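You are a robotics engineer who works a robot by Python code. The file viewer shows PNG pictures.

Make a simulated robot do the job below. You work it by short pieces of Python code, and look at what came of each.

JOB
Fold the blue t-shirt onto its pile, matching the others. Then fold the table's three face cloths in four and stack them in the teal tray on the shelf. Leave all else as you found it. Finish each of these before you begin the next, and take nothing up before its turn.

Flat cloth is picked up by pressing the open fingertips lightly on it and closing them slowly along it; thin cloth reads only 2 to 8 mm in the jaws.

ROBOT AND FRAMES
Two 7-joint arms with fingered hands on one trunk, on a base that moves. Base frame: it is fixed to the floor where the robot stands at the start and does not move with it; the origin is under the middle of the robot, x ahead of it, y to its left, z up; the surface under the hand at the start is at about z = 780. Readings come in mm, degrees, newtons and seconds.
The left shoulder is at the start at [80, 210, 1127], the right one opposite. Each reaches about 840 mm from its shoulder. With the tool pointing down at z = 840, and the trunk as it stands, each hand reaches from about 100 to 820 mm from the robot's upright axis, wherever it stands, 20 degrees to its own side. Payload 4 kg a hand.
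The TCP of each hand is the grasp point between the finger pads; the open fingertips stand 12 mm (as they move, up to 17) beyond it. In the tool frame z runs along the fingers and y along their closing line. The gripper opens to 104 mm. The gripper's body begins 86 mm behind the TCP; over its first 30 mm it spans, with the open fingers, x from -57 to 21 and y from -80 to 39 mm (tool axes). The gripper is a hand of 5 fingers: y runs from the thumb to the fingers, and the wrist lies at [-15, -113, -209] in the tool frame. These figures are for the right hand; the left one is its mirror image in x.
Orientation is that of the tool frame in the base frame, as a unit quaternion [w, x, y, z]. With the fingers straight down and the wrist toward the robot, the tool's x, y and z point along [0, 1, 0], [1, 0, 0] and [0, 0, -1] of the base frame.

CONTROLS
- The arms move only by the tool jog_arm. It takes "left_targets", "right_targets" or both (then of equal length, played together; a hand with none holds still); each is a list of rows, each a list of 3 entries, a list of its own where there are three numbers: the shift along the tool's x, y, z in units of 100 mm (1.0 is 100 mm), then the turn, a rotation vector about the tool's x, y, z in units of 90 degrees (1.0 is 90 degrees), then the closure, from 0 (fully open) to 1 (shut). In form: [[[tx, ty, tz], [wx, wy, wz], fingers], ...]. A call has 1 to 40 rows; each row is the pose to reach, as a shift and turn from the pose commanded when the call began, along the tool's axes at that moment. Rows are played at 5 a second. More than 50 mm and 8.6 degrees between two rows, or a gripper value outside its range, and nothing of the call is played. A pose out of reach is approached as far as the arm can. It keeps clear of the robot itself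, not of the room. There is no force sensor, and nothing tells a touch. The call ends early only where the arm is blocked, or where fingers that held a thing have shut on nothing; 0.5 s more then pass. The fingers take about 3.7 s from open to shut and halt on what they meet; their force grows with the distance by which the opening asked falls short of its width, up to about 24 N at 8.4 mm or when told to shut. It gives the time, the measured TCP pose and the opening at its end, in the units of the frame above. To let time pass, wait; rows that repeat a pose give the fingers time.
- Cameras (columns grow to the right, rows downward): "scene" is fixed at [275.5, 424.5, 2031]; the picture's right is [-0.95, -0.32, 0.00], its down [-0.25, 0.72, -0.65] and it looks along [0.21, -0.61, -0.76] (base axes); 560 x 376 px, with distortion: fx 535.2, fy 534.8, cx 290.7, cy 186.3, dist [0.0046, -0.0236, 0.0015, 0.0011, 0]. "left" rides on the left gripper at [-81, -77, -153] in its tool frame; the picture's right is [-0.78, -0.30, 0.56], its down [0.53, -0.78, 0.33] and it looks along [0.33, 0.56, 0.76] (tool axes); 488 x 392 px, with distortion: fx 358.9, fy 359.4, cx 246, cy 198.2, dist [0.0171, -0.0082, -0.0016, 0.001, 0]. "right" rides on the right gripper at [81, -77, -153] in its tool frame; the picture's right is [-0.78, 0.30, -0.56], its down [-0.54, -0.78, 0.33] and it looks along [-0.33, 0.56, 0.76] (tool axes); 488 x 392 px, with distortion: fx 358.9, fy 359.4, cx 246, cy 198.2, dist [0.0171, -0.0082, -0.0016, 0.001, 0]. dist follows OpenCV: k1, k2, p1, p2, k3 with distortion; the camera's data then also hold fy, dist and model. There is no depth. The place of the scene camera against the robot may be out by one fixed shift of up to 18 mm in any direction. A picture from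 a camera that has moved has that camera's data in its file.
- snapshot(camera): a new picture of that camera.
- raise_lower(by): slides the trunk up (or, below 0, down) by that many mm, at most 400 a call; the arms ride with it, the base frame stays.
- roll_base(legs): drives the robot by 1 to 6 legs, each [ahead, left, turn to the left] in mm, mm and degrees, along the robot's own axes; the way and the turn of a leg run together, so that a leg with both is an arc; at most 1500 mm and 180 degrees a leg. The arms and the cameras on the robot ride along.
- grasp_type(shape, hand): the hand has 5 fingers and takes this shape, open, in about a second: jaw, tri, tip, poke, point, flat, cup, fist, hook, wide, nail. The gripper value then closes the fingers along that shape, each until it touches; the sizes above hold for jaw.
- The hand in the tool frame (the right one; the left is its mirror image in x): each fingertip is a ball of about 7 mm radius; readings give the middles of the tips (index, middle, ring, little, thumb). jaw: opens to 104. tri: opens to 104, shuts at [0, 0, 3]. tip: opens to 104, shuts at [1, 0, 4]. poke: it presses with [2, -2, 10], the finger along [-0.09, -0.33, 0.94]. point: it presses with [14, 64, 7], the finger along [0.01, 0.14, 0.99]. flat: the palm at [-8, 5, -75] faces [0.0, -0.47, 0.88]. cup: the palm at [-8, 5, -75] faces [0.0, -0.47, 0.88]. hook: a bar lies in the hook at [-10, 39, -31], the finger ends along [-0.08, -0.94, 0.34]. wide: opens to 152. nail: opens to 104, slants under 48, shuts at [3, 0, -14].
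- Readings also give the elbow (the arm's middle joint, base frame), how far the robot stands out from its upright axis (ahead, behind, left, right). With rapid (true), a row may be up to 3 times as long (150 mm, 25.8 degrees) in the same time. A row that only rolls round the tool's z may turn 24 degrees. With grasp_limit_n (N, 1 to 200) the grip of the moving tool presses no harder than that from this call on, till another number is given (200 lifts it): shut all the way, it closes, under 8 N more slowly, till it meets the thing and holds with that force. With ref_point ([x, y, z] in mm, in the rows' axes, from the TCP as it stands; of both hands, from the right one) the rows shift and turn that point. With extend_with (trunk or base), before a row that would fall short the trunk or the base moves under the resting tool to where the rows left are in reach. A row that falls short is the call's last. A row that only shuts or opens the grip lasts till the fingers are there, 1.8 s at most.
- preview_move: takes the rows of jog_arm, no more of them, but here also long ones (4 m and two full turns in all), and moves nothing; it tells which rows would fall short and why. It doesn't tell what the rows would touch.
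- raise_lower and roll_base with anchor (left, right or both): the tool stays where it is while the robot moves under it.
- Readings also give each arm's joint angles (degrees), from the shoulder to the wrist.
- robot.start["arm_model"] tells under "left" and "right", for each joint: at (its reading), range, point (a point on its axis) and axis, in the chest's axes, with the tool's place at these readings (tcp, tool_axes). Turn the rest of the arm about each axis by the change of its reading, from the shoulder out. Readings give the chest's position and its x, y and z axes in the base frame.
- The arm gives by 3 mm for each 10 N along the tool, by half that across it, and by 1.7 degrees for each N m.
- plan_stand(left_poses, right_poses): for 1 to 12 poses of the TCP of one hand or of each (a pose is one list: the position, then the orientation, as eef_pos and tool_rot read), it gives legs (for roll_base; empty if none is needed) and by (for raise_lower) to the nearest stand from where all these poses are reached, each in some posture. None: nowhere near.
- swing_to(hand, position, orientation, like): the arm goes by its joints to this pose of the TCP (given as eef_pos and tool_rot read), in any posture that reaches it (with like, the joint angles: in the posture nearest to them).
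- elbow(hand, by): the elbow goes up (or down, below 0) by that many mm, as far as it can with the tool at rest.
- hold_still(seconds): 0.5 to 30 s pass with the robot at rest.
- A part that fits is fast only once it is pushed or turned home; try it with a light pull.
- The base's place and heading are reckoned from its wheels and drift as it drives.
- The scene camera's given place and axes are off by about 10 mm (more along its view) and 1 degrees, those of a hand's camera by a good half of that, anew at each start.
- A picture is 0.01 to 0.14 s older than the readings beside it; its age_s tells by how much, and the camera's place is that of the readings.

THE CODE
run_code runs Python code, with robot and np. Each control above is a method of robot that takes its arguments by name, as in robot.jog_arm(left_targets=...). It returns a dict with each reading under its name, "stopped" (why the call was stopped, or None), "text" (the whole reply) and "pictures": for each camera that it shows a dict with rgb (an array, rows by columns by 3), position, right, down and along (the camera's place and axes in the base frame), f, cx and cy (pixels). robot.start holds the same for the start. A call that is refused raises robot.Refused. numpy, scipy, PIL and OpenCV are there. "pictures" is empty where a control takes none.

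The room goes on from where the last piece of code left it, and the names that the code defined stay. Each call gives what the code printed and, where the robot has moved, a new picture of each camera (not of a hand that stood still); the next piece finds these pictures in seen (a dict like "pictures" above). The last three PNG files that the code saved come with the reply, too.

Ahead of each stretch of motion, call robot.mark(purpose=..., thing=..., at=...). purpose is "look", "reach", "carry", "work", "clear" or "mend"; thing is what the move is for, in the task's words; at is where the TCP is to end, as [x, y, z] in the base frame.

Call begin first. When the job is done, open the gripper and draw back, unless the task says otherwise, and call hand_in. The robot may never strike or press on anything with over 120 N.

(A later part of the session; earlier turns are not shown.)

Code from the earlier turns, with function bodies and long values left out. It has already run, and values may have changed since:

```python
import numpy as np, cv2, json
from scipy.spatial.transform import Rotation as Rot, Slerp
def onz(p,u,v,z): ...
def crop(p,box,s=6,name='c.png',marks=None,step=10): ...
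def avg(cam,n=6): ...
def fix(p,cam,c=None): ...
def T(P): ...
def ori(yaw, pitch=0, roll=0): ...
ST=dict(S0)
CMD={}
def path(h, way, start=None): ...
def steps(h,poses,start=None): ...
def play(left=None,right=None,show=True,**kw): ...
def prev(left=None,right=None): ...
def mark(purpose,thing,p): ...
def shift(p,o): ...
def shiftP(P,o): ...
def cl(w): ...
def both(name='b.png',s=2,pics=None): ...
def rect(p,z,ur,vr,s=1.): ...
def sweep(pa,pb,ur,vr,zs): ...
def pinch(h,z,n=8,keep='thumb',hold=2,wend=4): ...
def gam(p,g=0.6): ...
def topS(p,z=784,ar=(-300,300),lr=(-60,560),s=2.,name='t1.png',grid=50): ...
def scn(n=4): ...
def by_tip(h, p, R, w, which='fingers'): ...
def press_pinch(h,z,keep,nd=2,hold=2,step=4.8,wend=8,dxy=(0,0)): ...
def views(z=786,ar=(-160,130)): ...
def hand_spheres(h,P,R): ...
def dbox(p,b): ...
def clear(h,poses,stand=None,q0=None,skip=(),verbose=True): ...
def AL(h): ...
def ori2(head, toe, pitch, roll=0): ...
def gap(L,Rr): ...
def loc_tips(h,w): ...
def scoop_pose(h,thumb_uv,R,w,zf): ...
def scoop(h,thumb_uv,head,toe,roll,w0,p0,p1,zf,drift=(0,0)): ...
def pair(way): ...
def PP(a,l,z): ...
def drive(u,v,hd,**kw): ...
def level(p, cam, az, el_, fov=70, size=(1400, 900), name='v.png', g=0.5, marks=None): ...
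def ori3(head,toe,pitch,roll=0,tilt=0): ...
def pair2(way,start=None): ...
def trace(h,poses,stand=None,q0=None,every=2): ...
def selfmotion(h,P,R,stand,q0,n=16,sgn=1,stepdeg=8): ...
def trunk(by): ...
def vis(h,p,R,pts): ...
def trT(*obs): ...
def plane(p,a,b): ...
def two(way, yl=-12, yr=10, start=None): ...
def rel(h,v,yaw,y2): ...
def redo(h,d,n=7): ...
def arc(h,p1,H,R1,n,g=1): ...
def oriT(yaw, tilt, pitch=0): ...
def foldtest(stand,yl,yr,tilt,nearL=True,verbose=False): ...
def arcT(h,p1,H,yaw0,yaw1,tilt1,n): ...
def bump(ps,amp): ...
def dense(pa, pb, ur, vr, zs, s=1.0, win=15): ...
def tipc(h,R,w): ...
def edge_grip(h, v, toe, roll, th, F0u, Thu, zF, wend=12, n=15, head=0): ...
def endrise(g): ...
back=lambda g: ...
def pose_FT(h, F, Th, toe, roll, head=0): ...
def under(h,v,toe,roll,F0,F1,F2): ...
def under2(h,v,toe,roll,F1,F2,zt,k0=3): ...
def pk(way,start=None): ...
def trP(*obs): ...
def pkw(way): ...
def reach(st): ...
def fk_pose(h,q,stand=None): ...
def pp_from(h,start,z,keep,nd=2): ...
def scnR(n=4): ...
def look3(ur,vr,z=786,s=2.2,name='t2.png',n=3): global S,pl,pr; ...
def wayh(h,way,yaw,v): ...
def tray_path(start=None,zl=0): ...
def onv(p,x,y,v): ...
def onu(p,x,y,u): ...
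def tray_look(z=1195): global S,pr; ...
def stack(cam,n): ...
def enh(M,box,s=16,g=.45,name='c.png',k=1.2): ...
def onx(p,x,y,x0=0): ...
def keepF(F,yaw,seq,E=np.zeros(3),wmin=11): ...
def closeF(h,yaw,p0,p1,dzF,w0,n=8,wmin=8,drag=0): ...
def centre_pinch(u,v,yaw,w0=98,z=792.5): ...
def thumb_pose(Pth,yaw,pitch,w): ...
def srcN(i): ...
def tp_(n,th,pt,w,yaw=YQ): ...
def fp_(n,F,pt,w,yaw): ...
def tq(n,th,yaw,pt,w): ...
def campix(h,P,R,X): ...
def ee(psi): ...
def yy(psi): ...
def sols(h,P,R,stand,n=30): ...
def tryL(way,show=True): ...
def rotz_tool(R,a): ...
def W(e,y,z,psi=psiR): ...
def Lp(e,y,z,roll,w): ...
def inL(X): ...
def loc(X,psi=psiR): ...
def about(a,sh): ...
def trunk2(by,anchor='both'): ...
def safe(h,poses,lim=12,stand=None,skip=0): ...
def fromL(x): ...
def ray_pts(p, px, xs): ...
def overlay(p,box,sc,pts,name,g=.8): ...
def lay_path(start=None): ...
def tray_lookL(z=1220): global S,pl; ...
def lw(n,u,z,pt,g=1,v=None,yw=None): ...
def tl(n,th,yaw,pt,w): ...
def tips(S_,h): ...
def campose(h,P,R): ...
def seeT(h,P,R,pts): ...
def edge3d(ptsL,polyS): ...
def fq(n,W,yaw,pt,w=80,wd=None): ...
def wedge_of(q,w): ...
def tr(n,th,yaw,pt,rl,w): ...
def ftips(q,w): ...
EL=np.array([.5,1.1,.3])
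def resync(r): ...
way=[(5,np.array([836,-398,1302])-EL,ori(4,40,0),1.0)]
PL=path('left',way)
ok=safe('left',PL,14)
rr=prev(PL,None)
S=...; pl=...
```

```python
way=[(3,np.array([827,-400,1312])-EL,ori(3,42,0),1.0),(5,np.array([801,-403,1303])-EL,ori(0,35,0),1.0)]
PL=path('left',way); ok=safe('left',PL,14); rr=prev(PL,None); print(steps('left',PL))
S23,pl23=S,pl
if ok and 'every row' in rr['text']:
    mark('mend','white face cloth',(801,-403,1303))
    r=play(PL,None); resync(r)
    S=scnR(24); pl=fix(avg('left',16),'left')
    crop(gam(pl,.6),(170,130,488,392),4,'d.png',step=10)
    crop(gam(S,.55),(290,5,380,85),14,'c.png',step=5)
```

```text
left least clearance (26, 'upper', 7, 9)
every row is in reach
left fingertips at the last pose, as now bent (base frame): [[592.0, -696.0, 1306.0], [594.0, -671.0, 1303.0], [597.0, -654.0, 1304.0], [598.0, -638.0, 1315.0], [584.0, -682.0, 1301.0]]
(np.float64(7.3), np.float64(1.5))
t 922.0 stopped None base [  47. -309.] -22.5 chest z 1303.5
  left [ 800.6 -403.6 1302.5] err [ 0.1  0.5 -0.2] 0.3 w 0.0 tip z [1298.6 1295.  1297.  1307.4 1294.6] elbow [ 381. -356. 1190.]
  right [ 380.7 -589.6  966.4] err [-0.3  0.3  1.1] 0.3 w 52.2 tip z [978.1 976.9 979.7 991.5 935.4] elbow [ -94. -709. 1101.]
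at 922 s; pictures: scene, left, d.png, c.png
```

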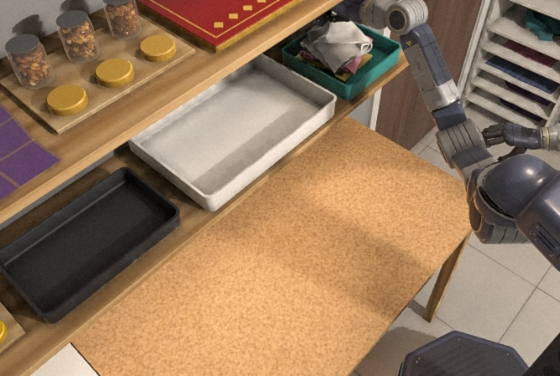

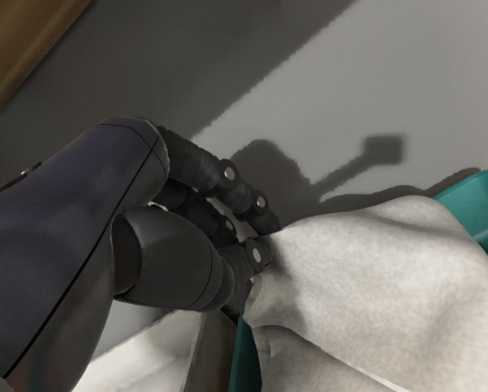

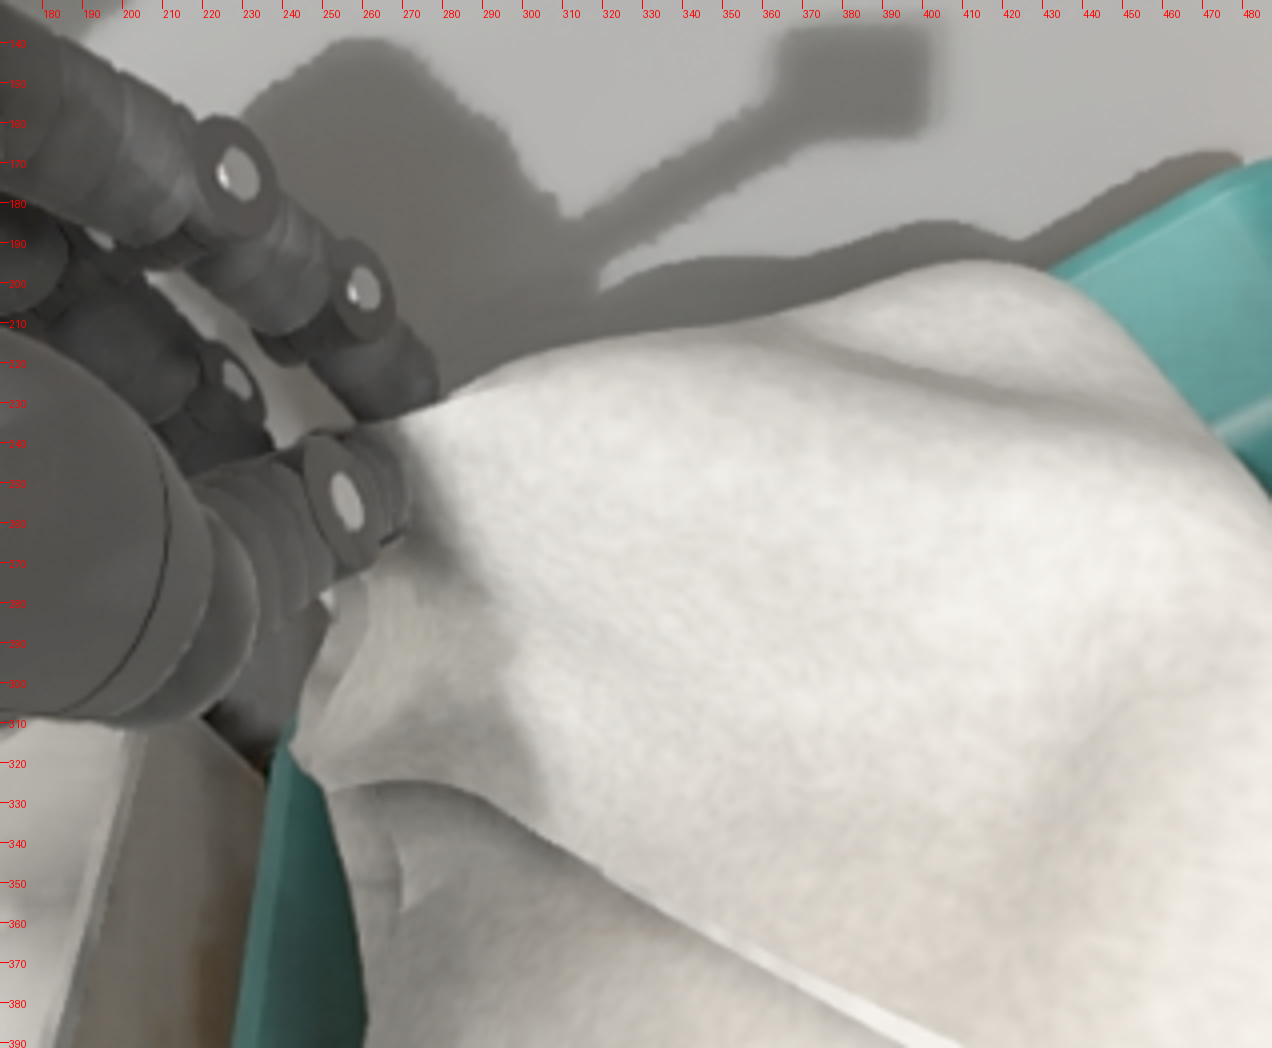

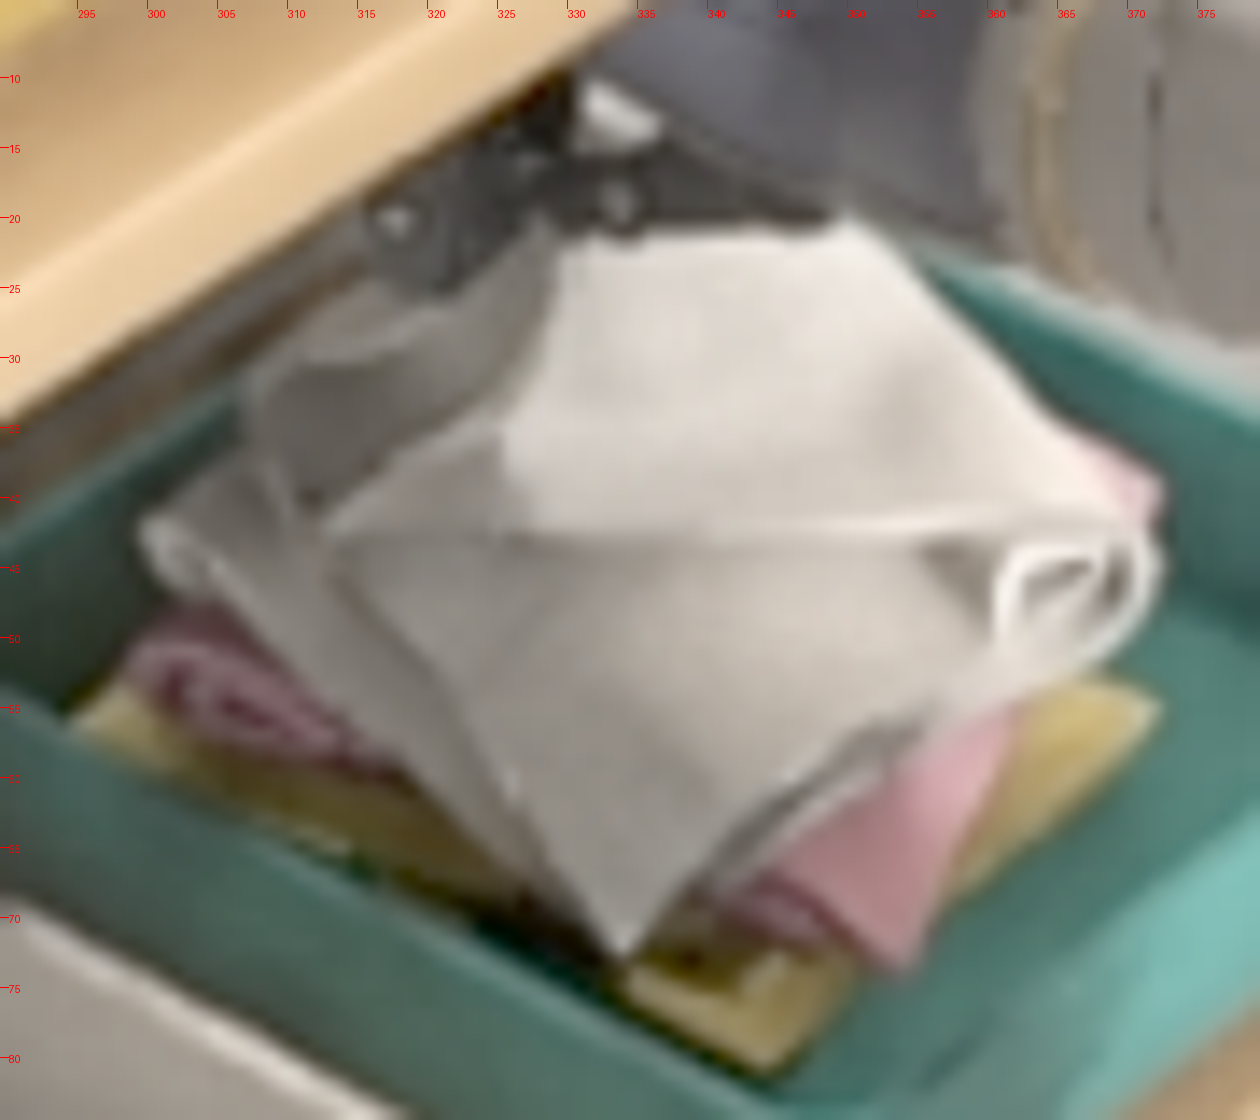

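```python
way=[(5,np.array([798,-409,1319])-EL,ori(0,37,0),1.0)]
PL=path('left',way); ok=safe('left',PL,14); rr=prev(PL,None); print(steps('left',PL))
S24,pl24=S,pl
if ok and 'every row' in rr['text']:
    r=play(PL,None); resync(r)
    S=scnR(24); pl=fix(avg('left',16),'left')
    crop(gam(pl,.6),(170,130,488,392),4,'d.png',step=10)
    crop(gam(S,.55),(290,5,380,85),14,'c.png',step=5)
```

```text
left least clearance (23, 'upper', 3, 9)
every row is in reach
left fingertips at the last pose, as now bent (base frame): [[586.0, -701.0, 1322.0], [589.0, -676.0, 1319.0], [592.0, -659.0, 1320.0], [593.0, -642.0, 1331.0], [578.0, -687.0, 1317.0]]
(np.float64(5.1), np.float64(0.4))
t 923.4 stopped None base [  47. -309.] -22.5 chest z 1303.5
  left [ 797.4 -409.1 1318.7] err [-0.1  1.   0. ] 0.3 w 0.0 tip z [1315.3 1311.4 1313.2 1323.4 1310.8] elbow [ 381. -358. 1193.]
  right [ 380.7 -589.6  966.4] err [-0.3  0.3  1.1] 0.3 w 52.2 tip z [978.1 976.9 979.7 991.5 935.4] elbow [ -94. -709. 1101.]
at 923 s; pictures: scene, left, d.png, c.png
```

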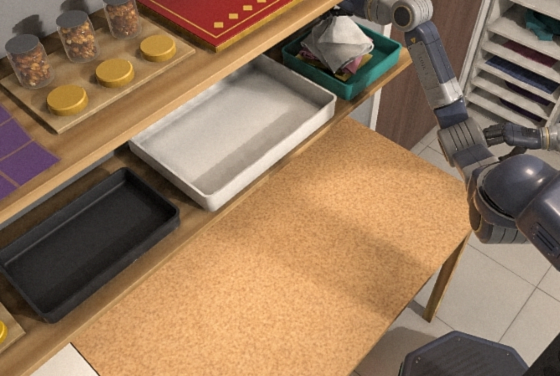

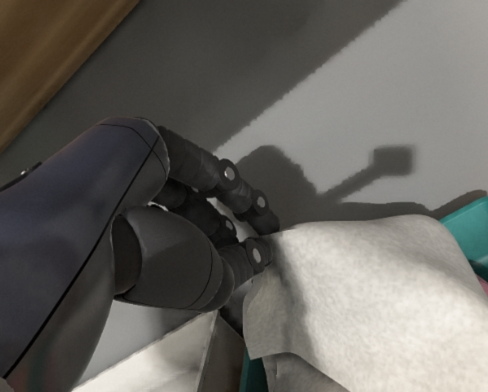

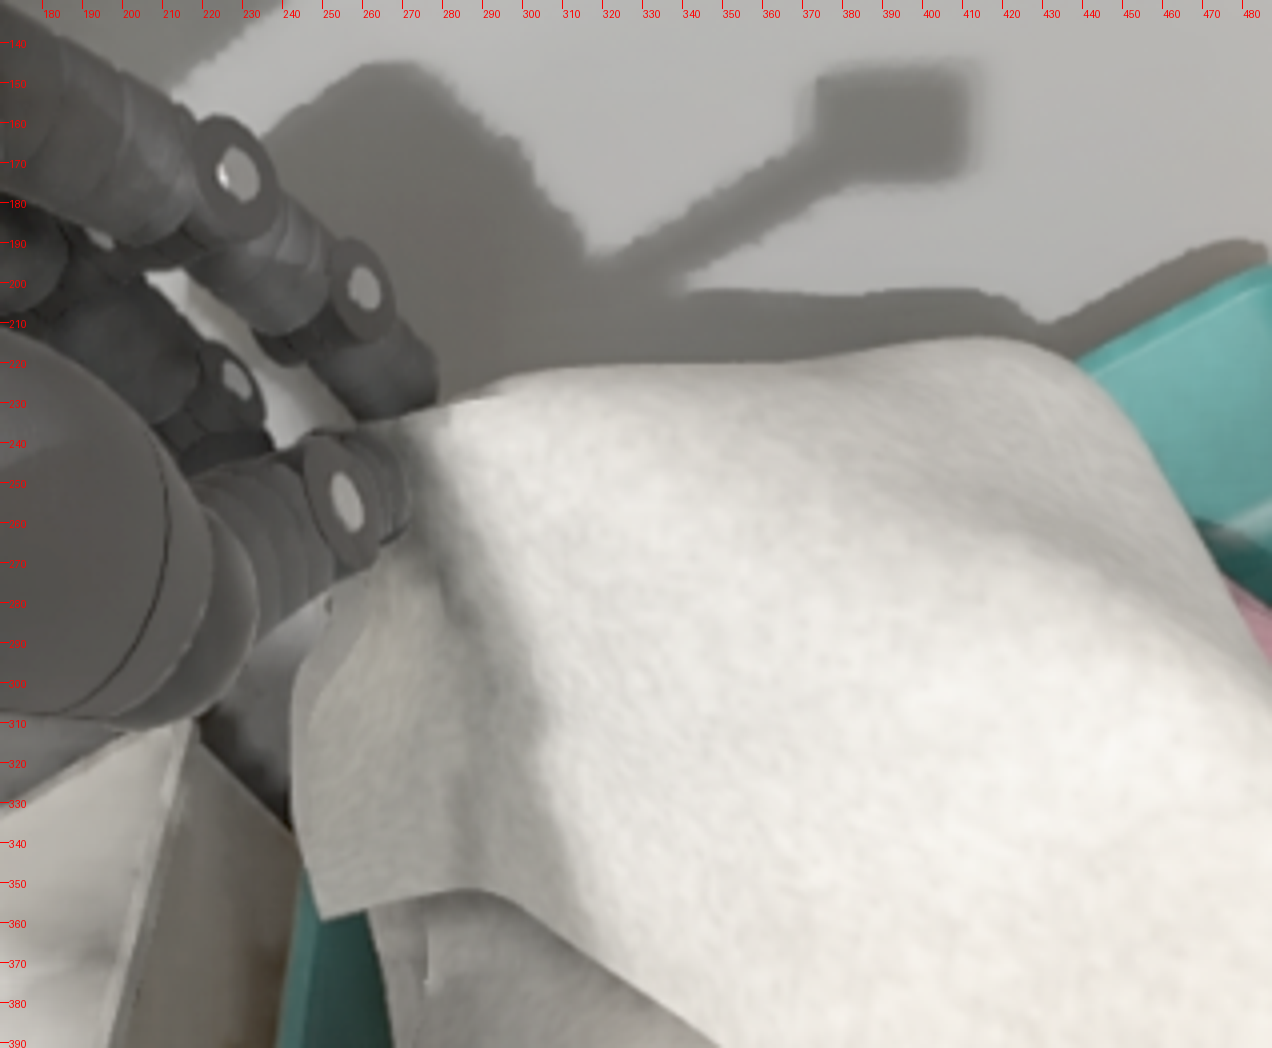

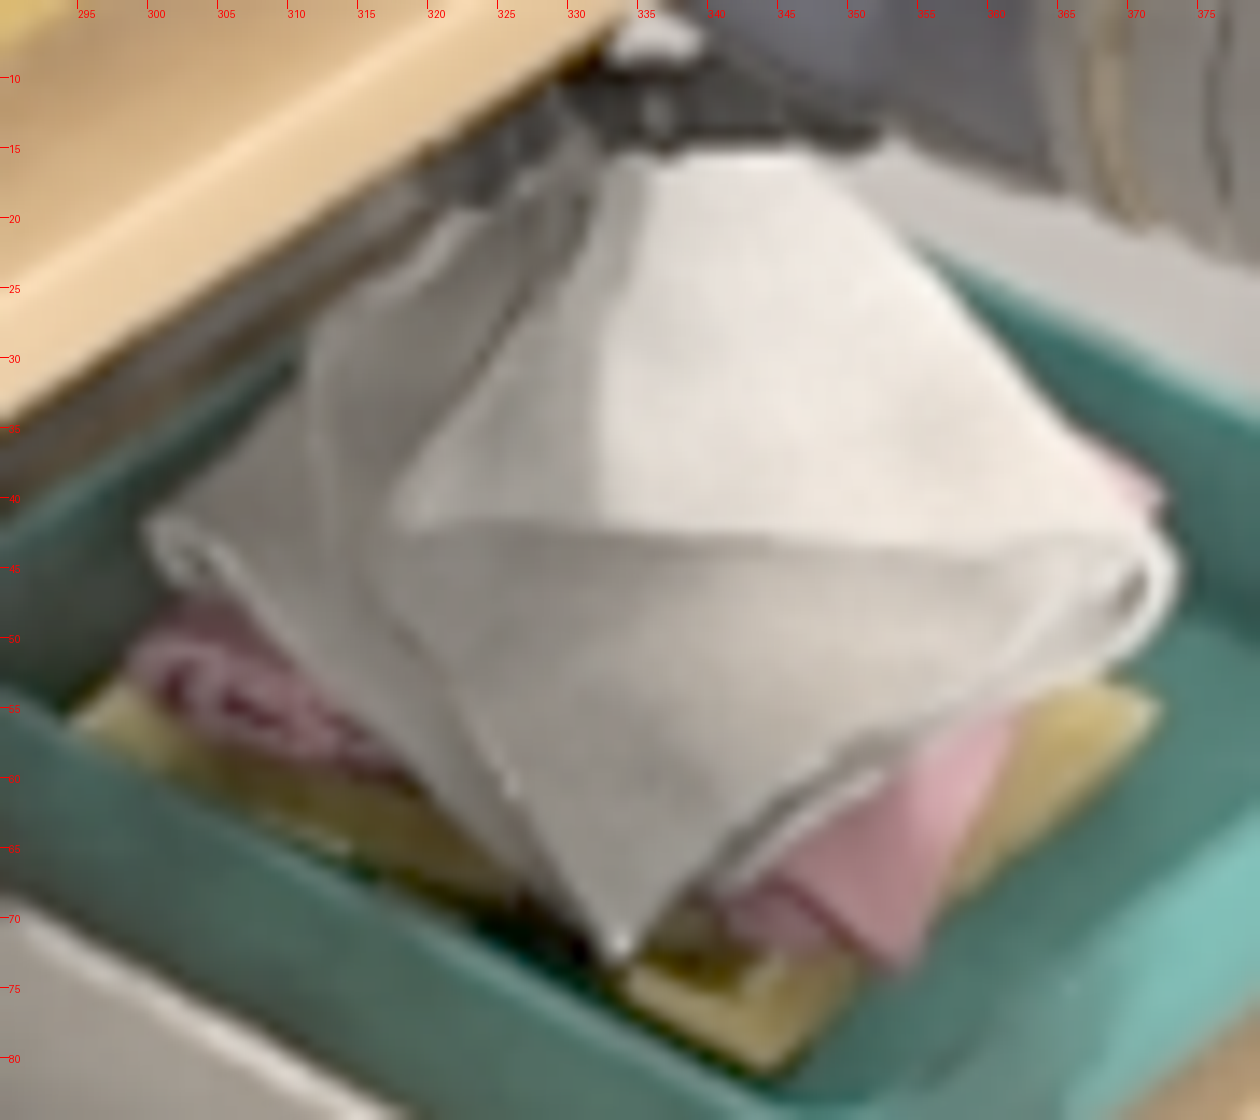

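```python
print('P1',trT((S,318,42),(pl,250,359)))
way=[(3,np.array([778,-405,1310])-EL,ori(0,33,0),1.0),(4,np.array([760,-400,1292])-EL,ori(0,26,0),1.0)]
PL=path('left',way); ok=safe('left',PL,14); rr=prev(PL,None); print(steps('left',PL))
S25,pl25=S,pl
if ok and 'every row' in rr['text']:
    mark('mend','white face cloth',(760,-400,1292))
    r=play(PL,None); resync(r)
    S=scnR(24); pl=fix(avg('left',16),'left')
    crop(gam(pl,.6),(170,110,488,392),4,'d.png',step=10)
    crop(gam(S,.55),(290,5,380,85),14,'c.png',step=5)
```

```text
P1 (array([ 797.8, -361.4, 1260.2]), array([1.6, 1.6]))
left least clearance (22, 'upper', 0, 9)
every row is in reach
left fingertips at the last pose, as now bent (base frame): [[555.0, -678.0, 1292.0], [557.0, -653.0, 1291.0], [561.0, -636.0, 1293.0], [563.0, -620.0, 1304.0], [547.0, -664.0, 1290.0]]
(np.float64(9.3), np.float64(1.8))
t 925.2 stopped None base [  47. -309.] -22.5 chest z 1303.5
  left [ 759.5 -399.7 1291.9] err [-0.   1.4  0.2] 0.3 w 0.0 tip z [1286.1 1283.7 1286.1 1297.1 1284.1] elbow [ 373. -367. 1198.]
  right [ 380.7 -589.6  966.4] err [-0.3  0.3  1.1] 0.3 w 52.2 tip z [978.1 976.9 979.7 991.5 935.4] elbow [ -94. -709. 1101.]
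at 925 s; pictures: scene, left, d.png, c.png
```

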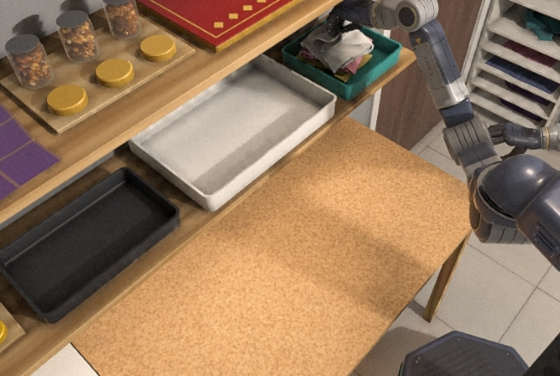

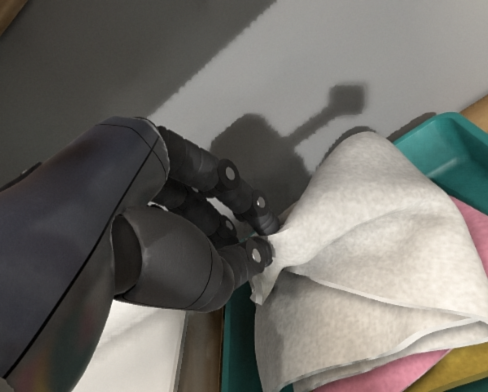

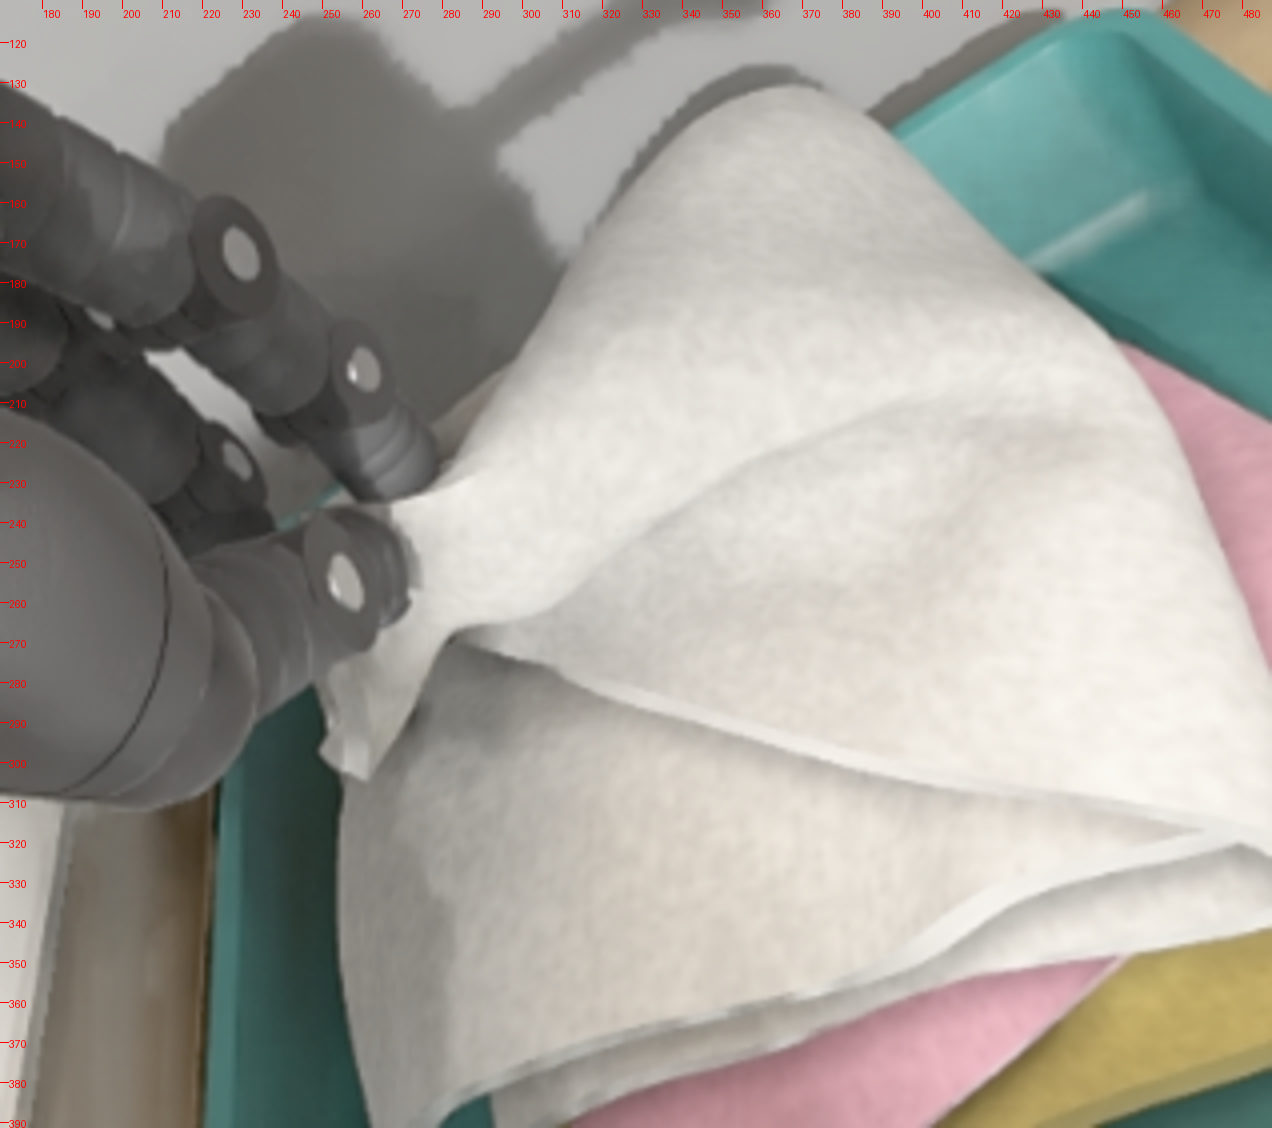

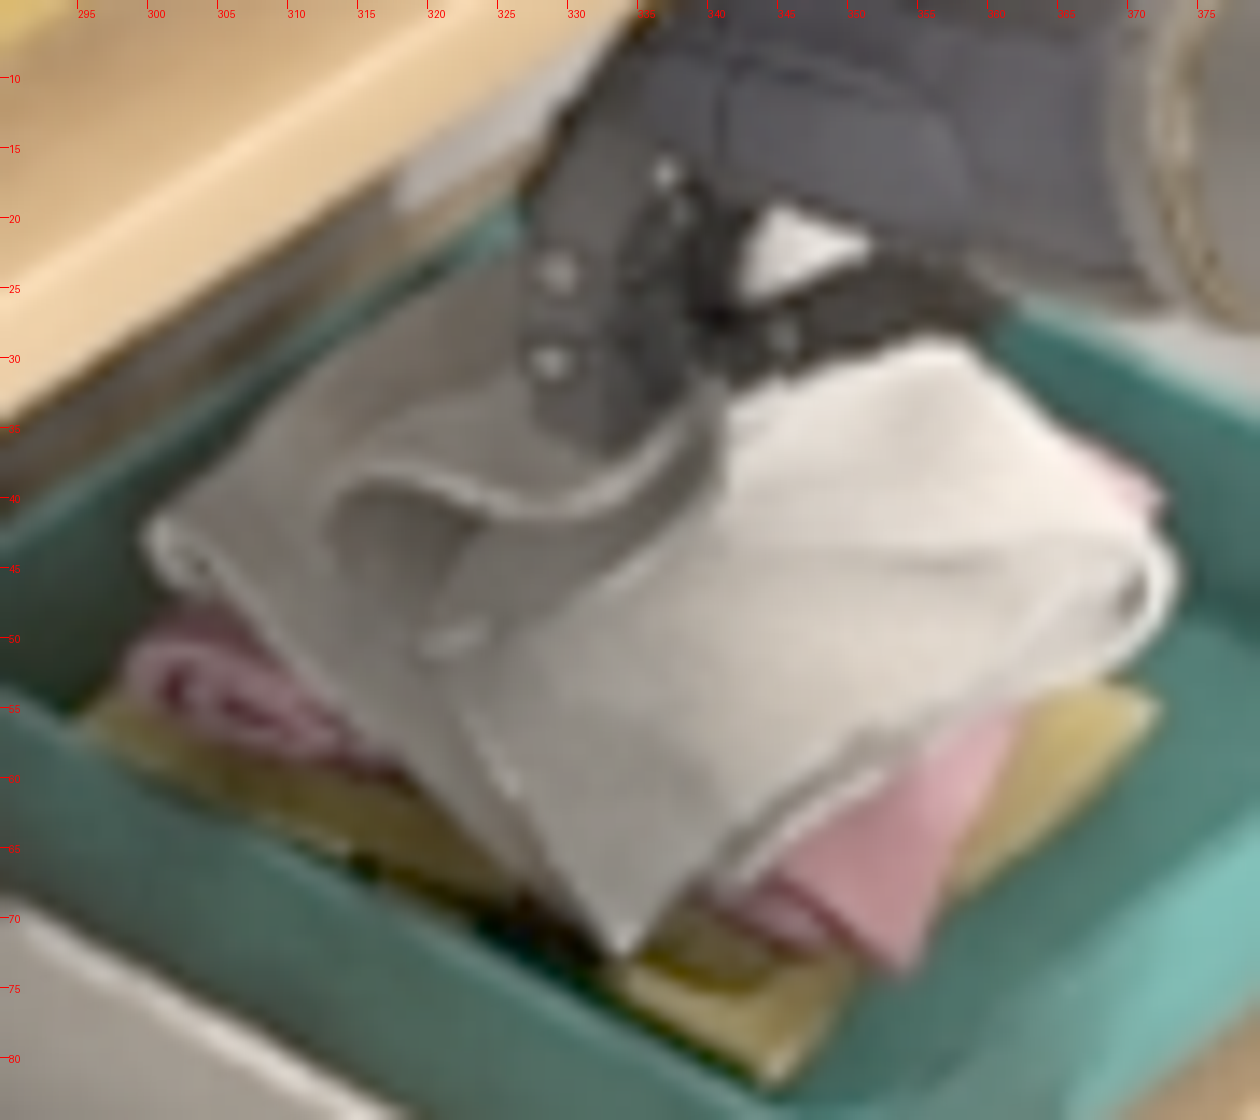

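```python
way=[(4,np.array([776,-408,1316])-EL,ori(0,34,0),1.0),(4,np.array([803,-412,1321])-EL,ori(-4,38,0),1.0),(3,np.array([808,-410,1312])-EL,ori(-6,35,-4),1.0)]
PL=path('left',way); ok=safe('left',PL,14); rr=prev(PL,None); print(steps('left',PL))
S26,pl26=S,pl
if ok and 'every row' in rr['text']:
    mark('mend','white face cloth',(808,-410,1312))
    r=play(PL,None); resync(r)
    S=scnR(24); pl=fix(avg('left',16),'left')
    crop(gam(pl,.6),(170,110,488,392),4,'d.png',step=10)
    crop(gam(S,.55),(290,5,380,85),14,'c.png',step=5)
```

```text
left least clearance (14, 'upper', 10, 9)
every row is in reach
left fingertips at the last pose, as now bent (base frame): [[594.0, -706.0, 1315.0], [598.0, -681.0, 1311.0], [603.0, -665.0, 1311.0], [607.0, -648.0, 1321.0], [587.0, -691.0, 1311.0]]
(np.float64(10.0), np.float64(2.0))
t 927.7 stopped None base [  47. -309.] -22.5 chest z 1302.9
  left [ 807.4 -410.3 1311.8] err [-0.1  0.8  0.1] 0.2 w 0.0 tip z [1308.9 1303.6 1304.3 1313.6 1304.3] elbow [ 389. -355. 1200.]
  right [ 380.8 -589.5  966.4] err [-0.2  0.4  1.1] 0.3 w 52.2 tip z [978.1 976.9 979.7 991.5 935.4] elbow [ -94. -709. 1101.]
at 928 s; pictures: scene, left, d.png, c.png
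```

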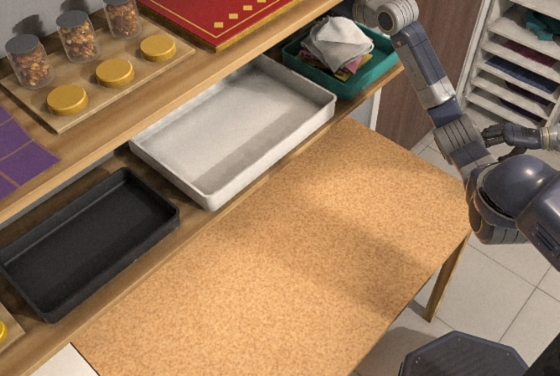

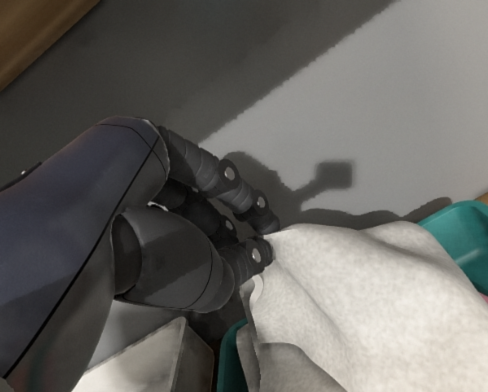

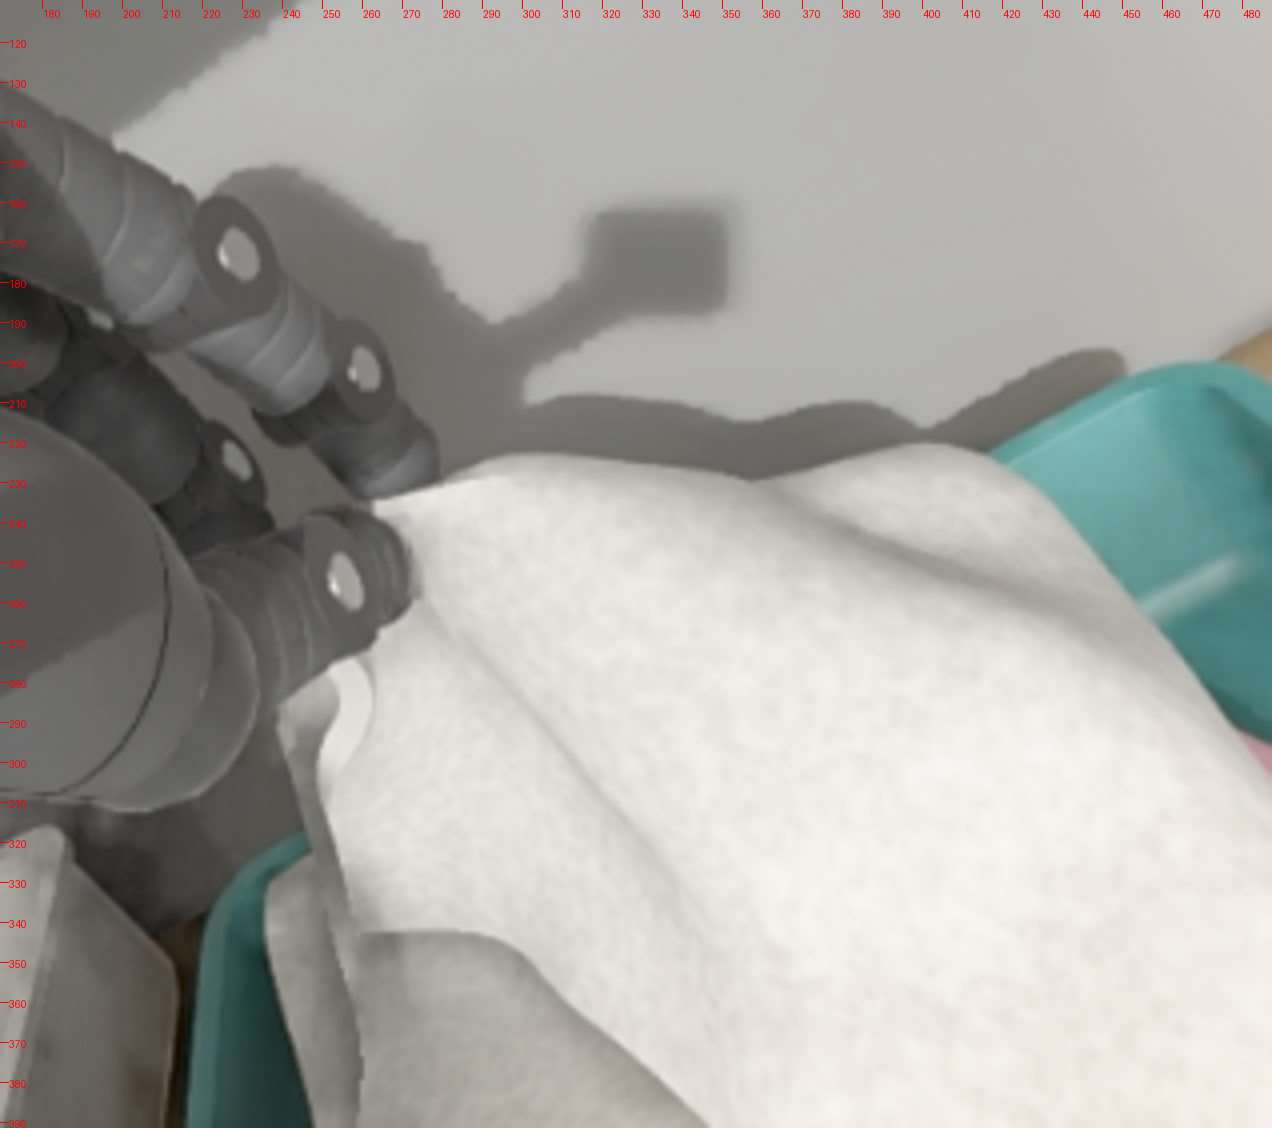

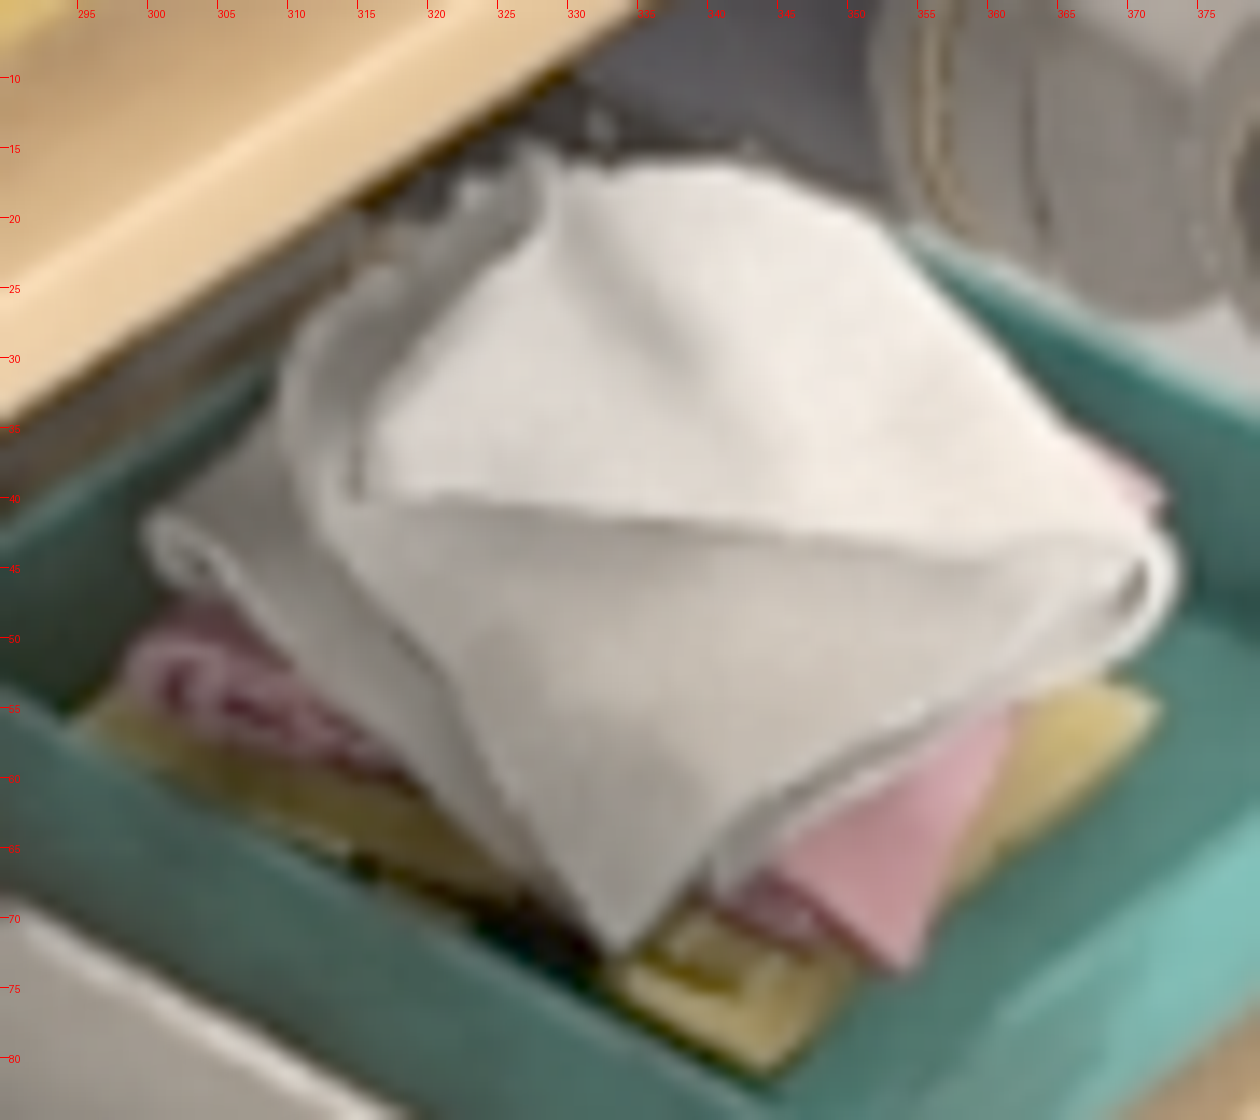

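```python
print('P1',trT((S,315,40),(pl,259,342)))
way=[(5,np.array([806,-414,1331])-EL,ori(-8,42,-2),1.0)]
PL=path('left',way); ok=safe('left',PL,14); rr=prev(PL,None); print(steps('left',PL))
S27,pl27=S,pl
if ok and 'every row' in rr['text']:
    r=play(PL,None); resync(r)
    S=scnR(24); pl=fix(avg('left',16),'left')
    crop(gam(pl,.6),(170,110,488,392),4,'d.png',step=10)
    crop(gam(S,.55),(290,0,380,85),14,'c.png',step=5)
```

```text
P1 (array([ 818.7, -374.4, 1250.3]), array([1., 1.]))
left least clearance (18, 'upper', 0, 9)
every row is in reach
left fingertips at the last pose, as now bent (base frame): [[589.0, -709.0, 1336.0], [595.0, -685.0, 1331.0], [601.0, -668.0, 1331.0], [603.0, -651.0, 1341.0], [584.0, -694.0, 1329.0]]
(np.float64(5.8), np.float64(1.5))
t 929.2 stopped None base [  47. -309.] -22.5 chest z 1302.9
  left [ 805.3 -413.8 1331.1] err [-0.2  1.3  0.4] 0.4 w 0.0 tip z [1329.3 1323.8 1324.5 1333.6 1322.7] elbow [ 385. -351. 1186.]
  right [ 380.7 -589.6  966.4] err [-0.3  0.3  1.1] 0.3 w 52.2 tip z [978.1 976.9 979.7 991.5 935.4] elbow [ -94. -709. 1101.]
at 929 s; pictures: scene, left, d.png, c.png
```

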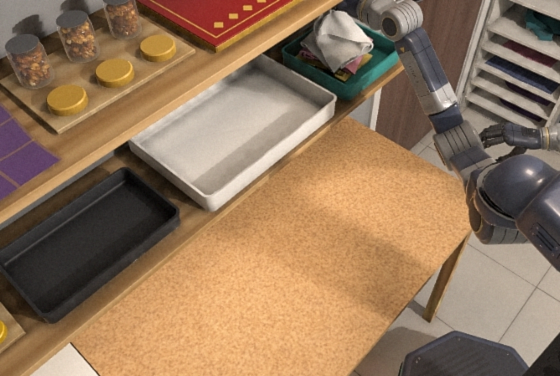

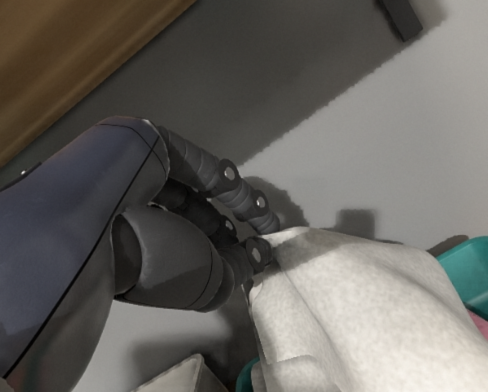

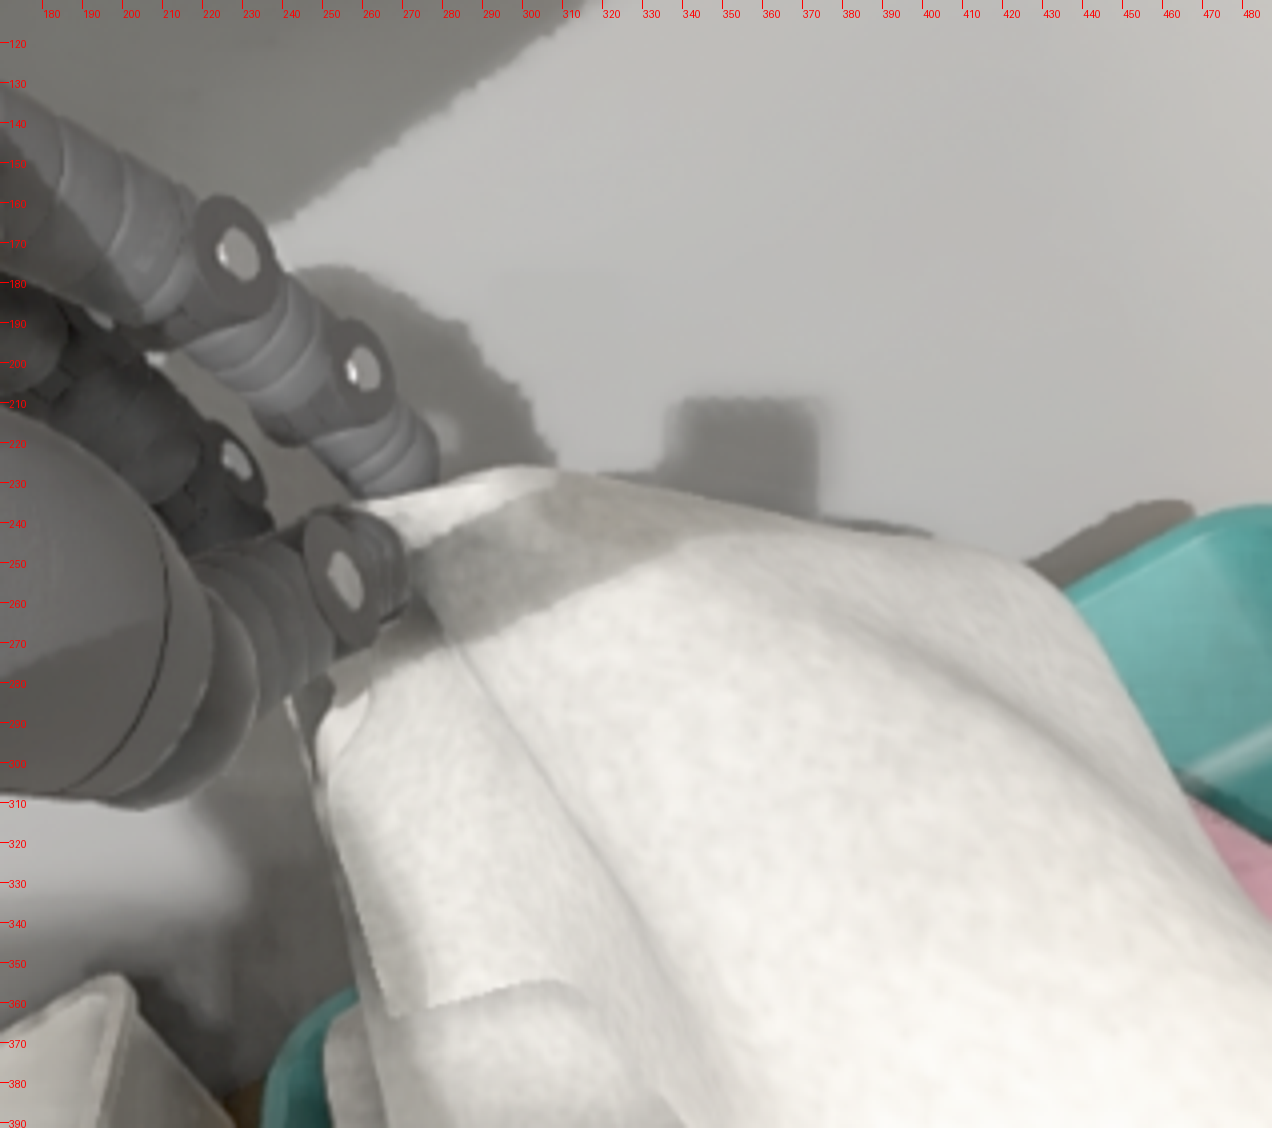

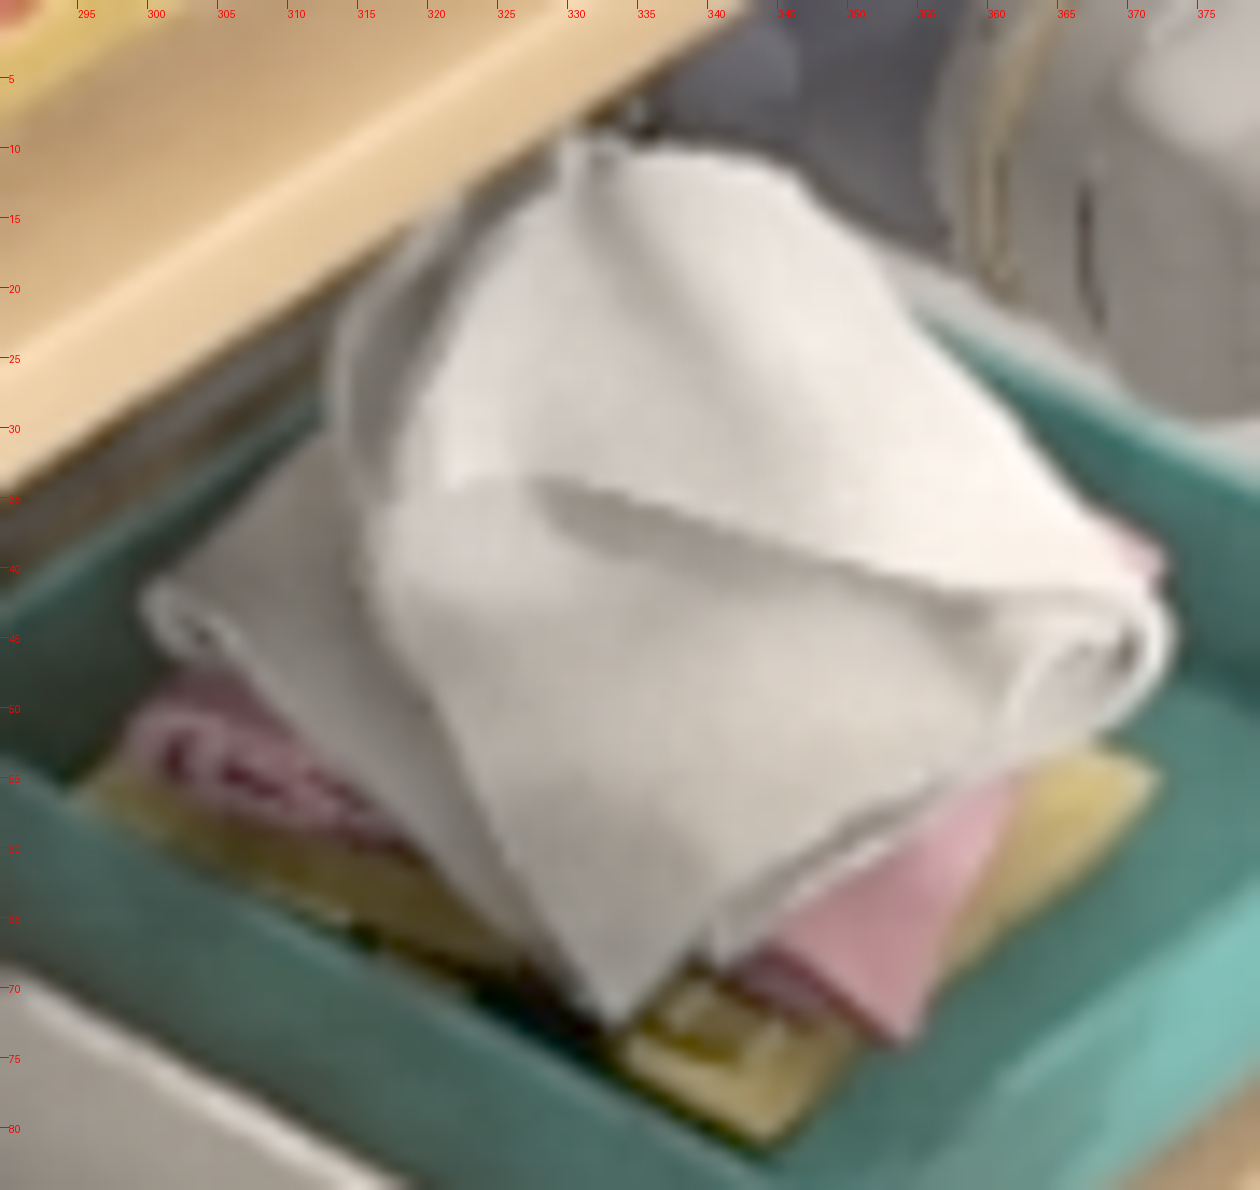

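```python
print('P1',trT((S,317.5,36),(pl,269,362)))
P0,R0=CMD['left']
S28,pl28=S,pl
mark('clear','white face cloth',tuple(T(P0)))
r=play([(P0,R0,cl(40))],None); resync(r)
S=scnR(24); pl=fix(avg('left',16),'left')
crop(gam(pl,.6),(150,110,488,392),4,'d.png',step=10)
crop(gam(S,.55),(290,0,380,85),14,'c.png',step=5)
```

```text
P1 (array([ 815.1, -378.8, 1262.2]), array([0.2, 0.2]))
t 930.3 stopped None base [  47. -309.] -22.5 chest z 1302.9
  left [ 805.4 -413.8 1330.8] err [-0.1  1.3  0.1] 0.2 w 39.6 tip z [1338.  1338.5 1341.4 1350.  1302.8] elbow [ 385. -351. 1186.]
  right [ 380.7 -589.6  966.4] err [-0.3  0.3  1.1] 0.3 w 52.2 tip z [978.1 976.9 979.7 991.5 935.4] elbow [ -94. -709. 1101.]
at 931 s; pictures: scene, left, d.png, c.png
```

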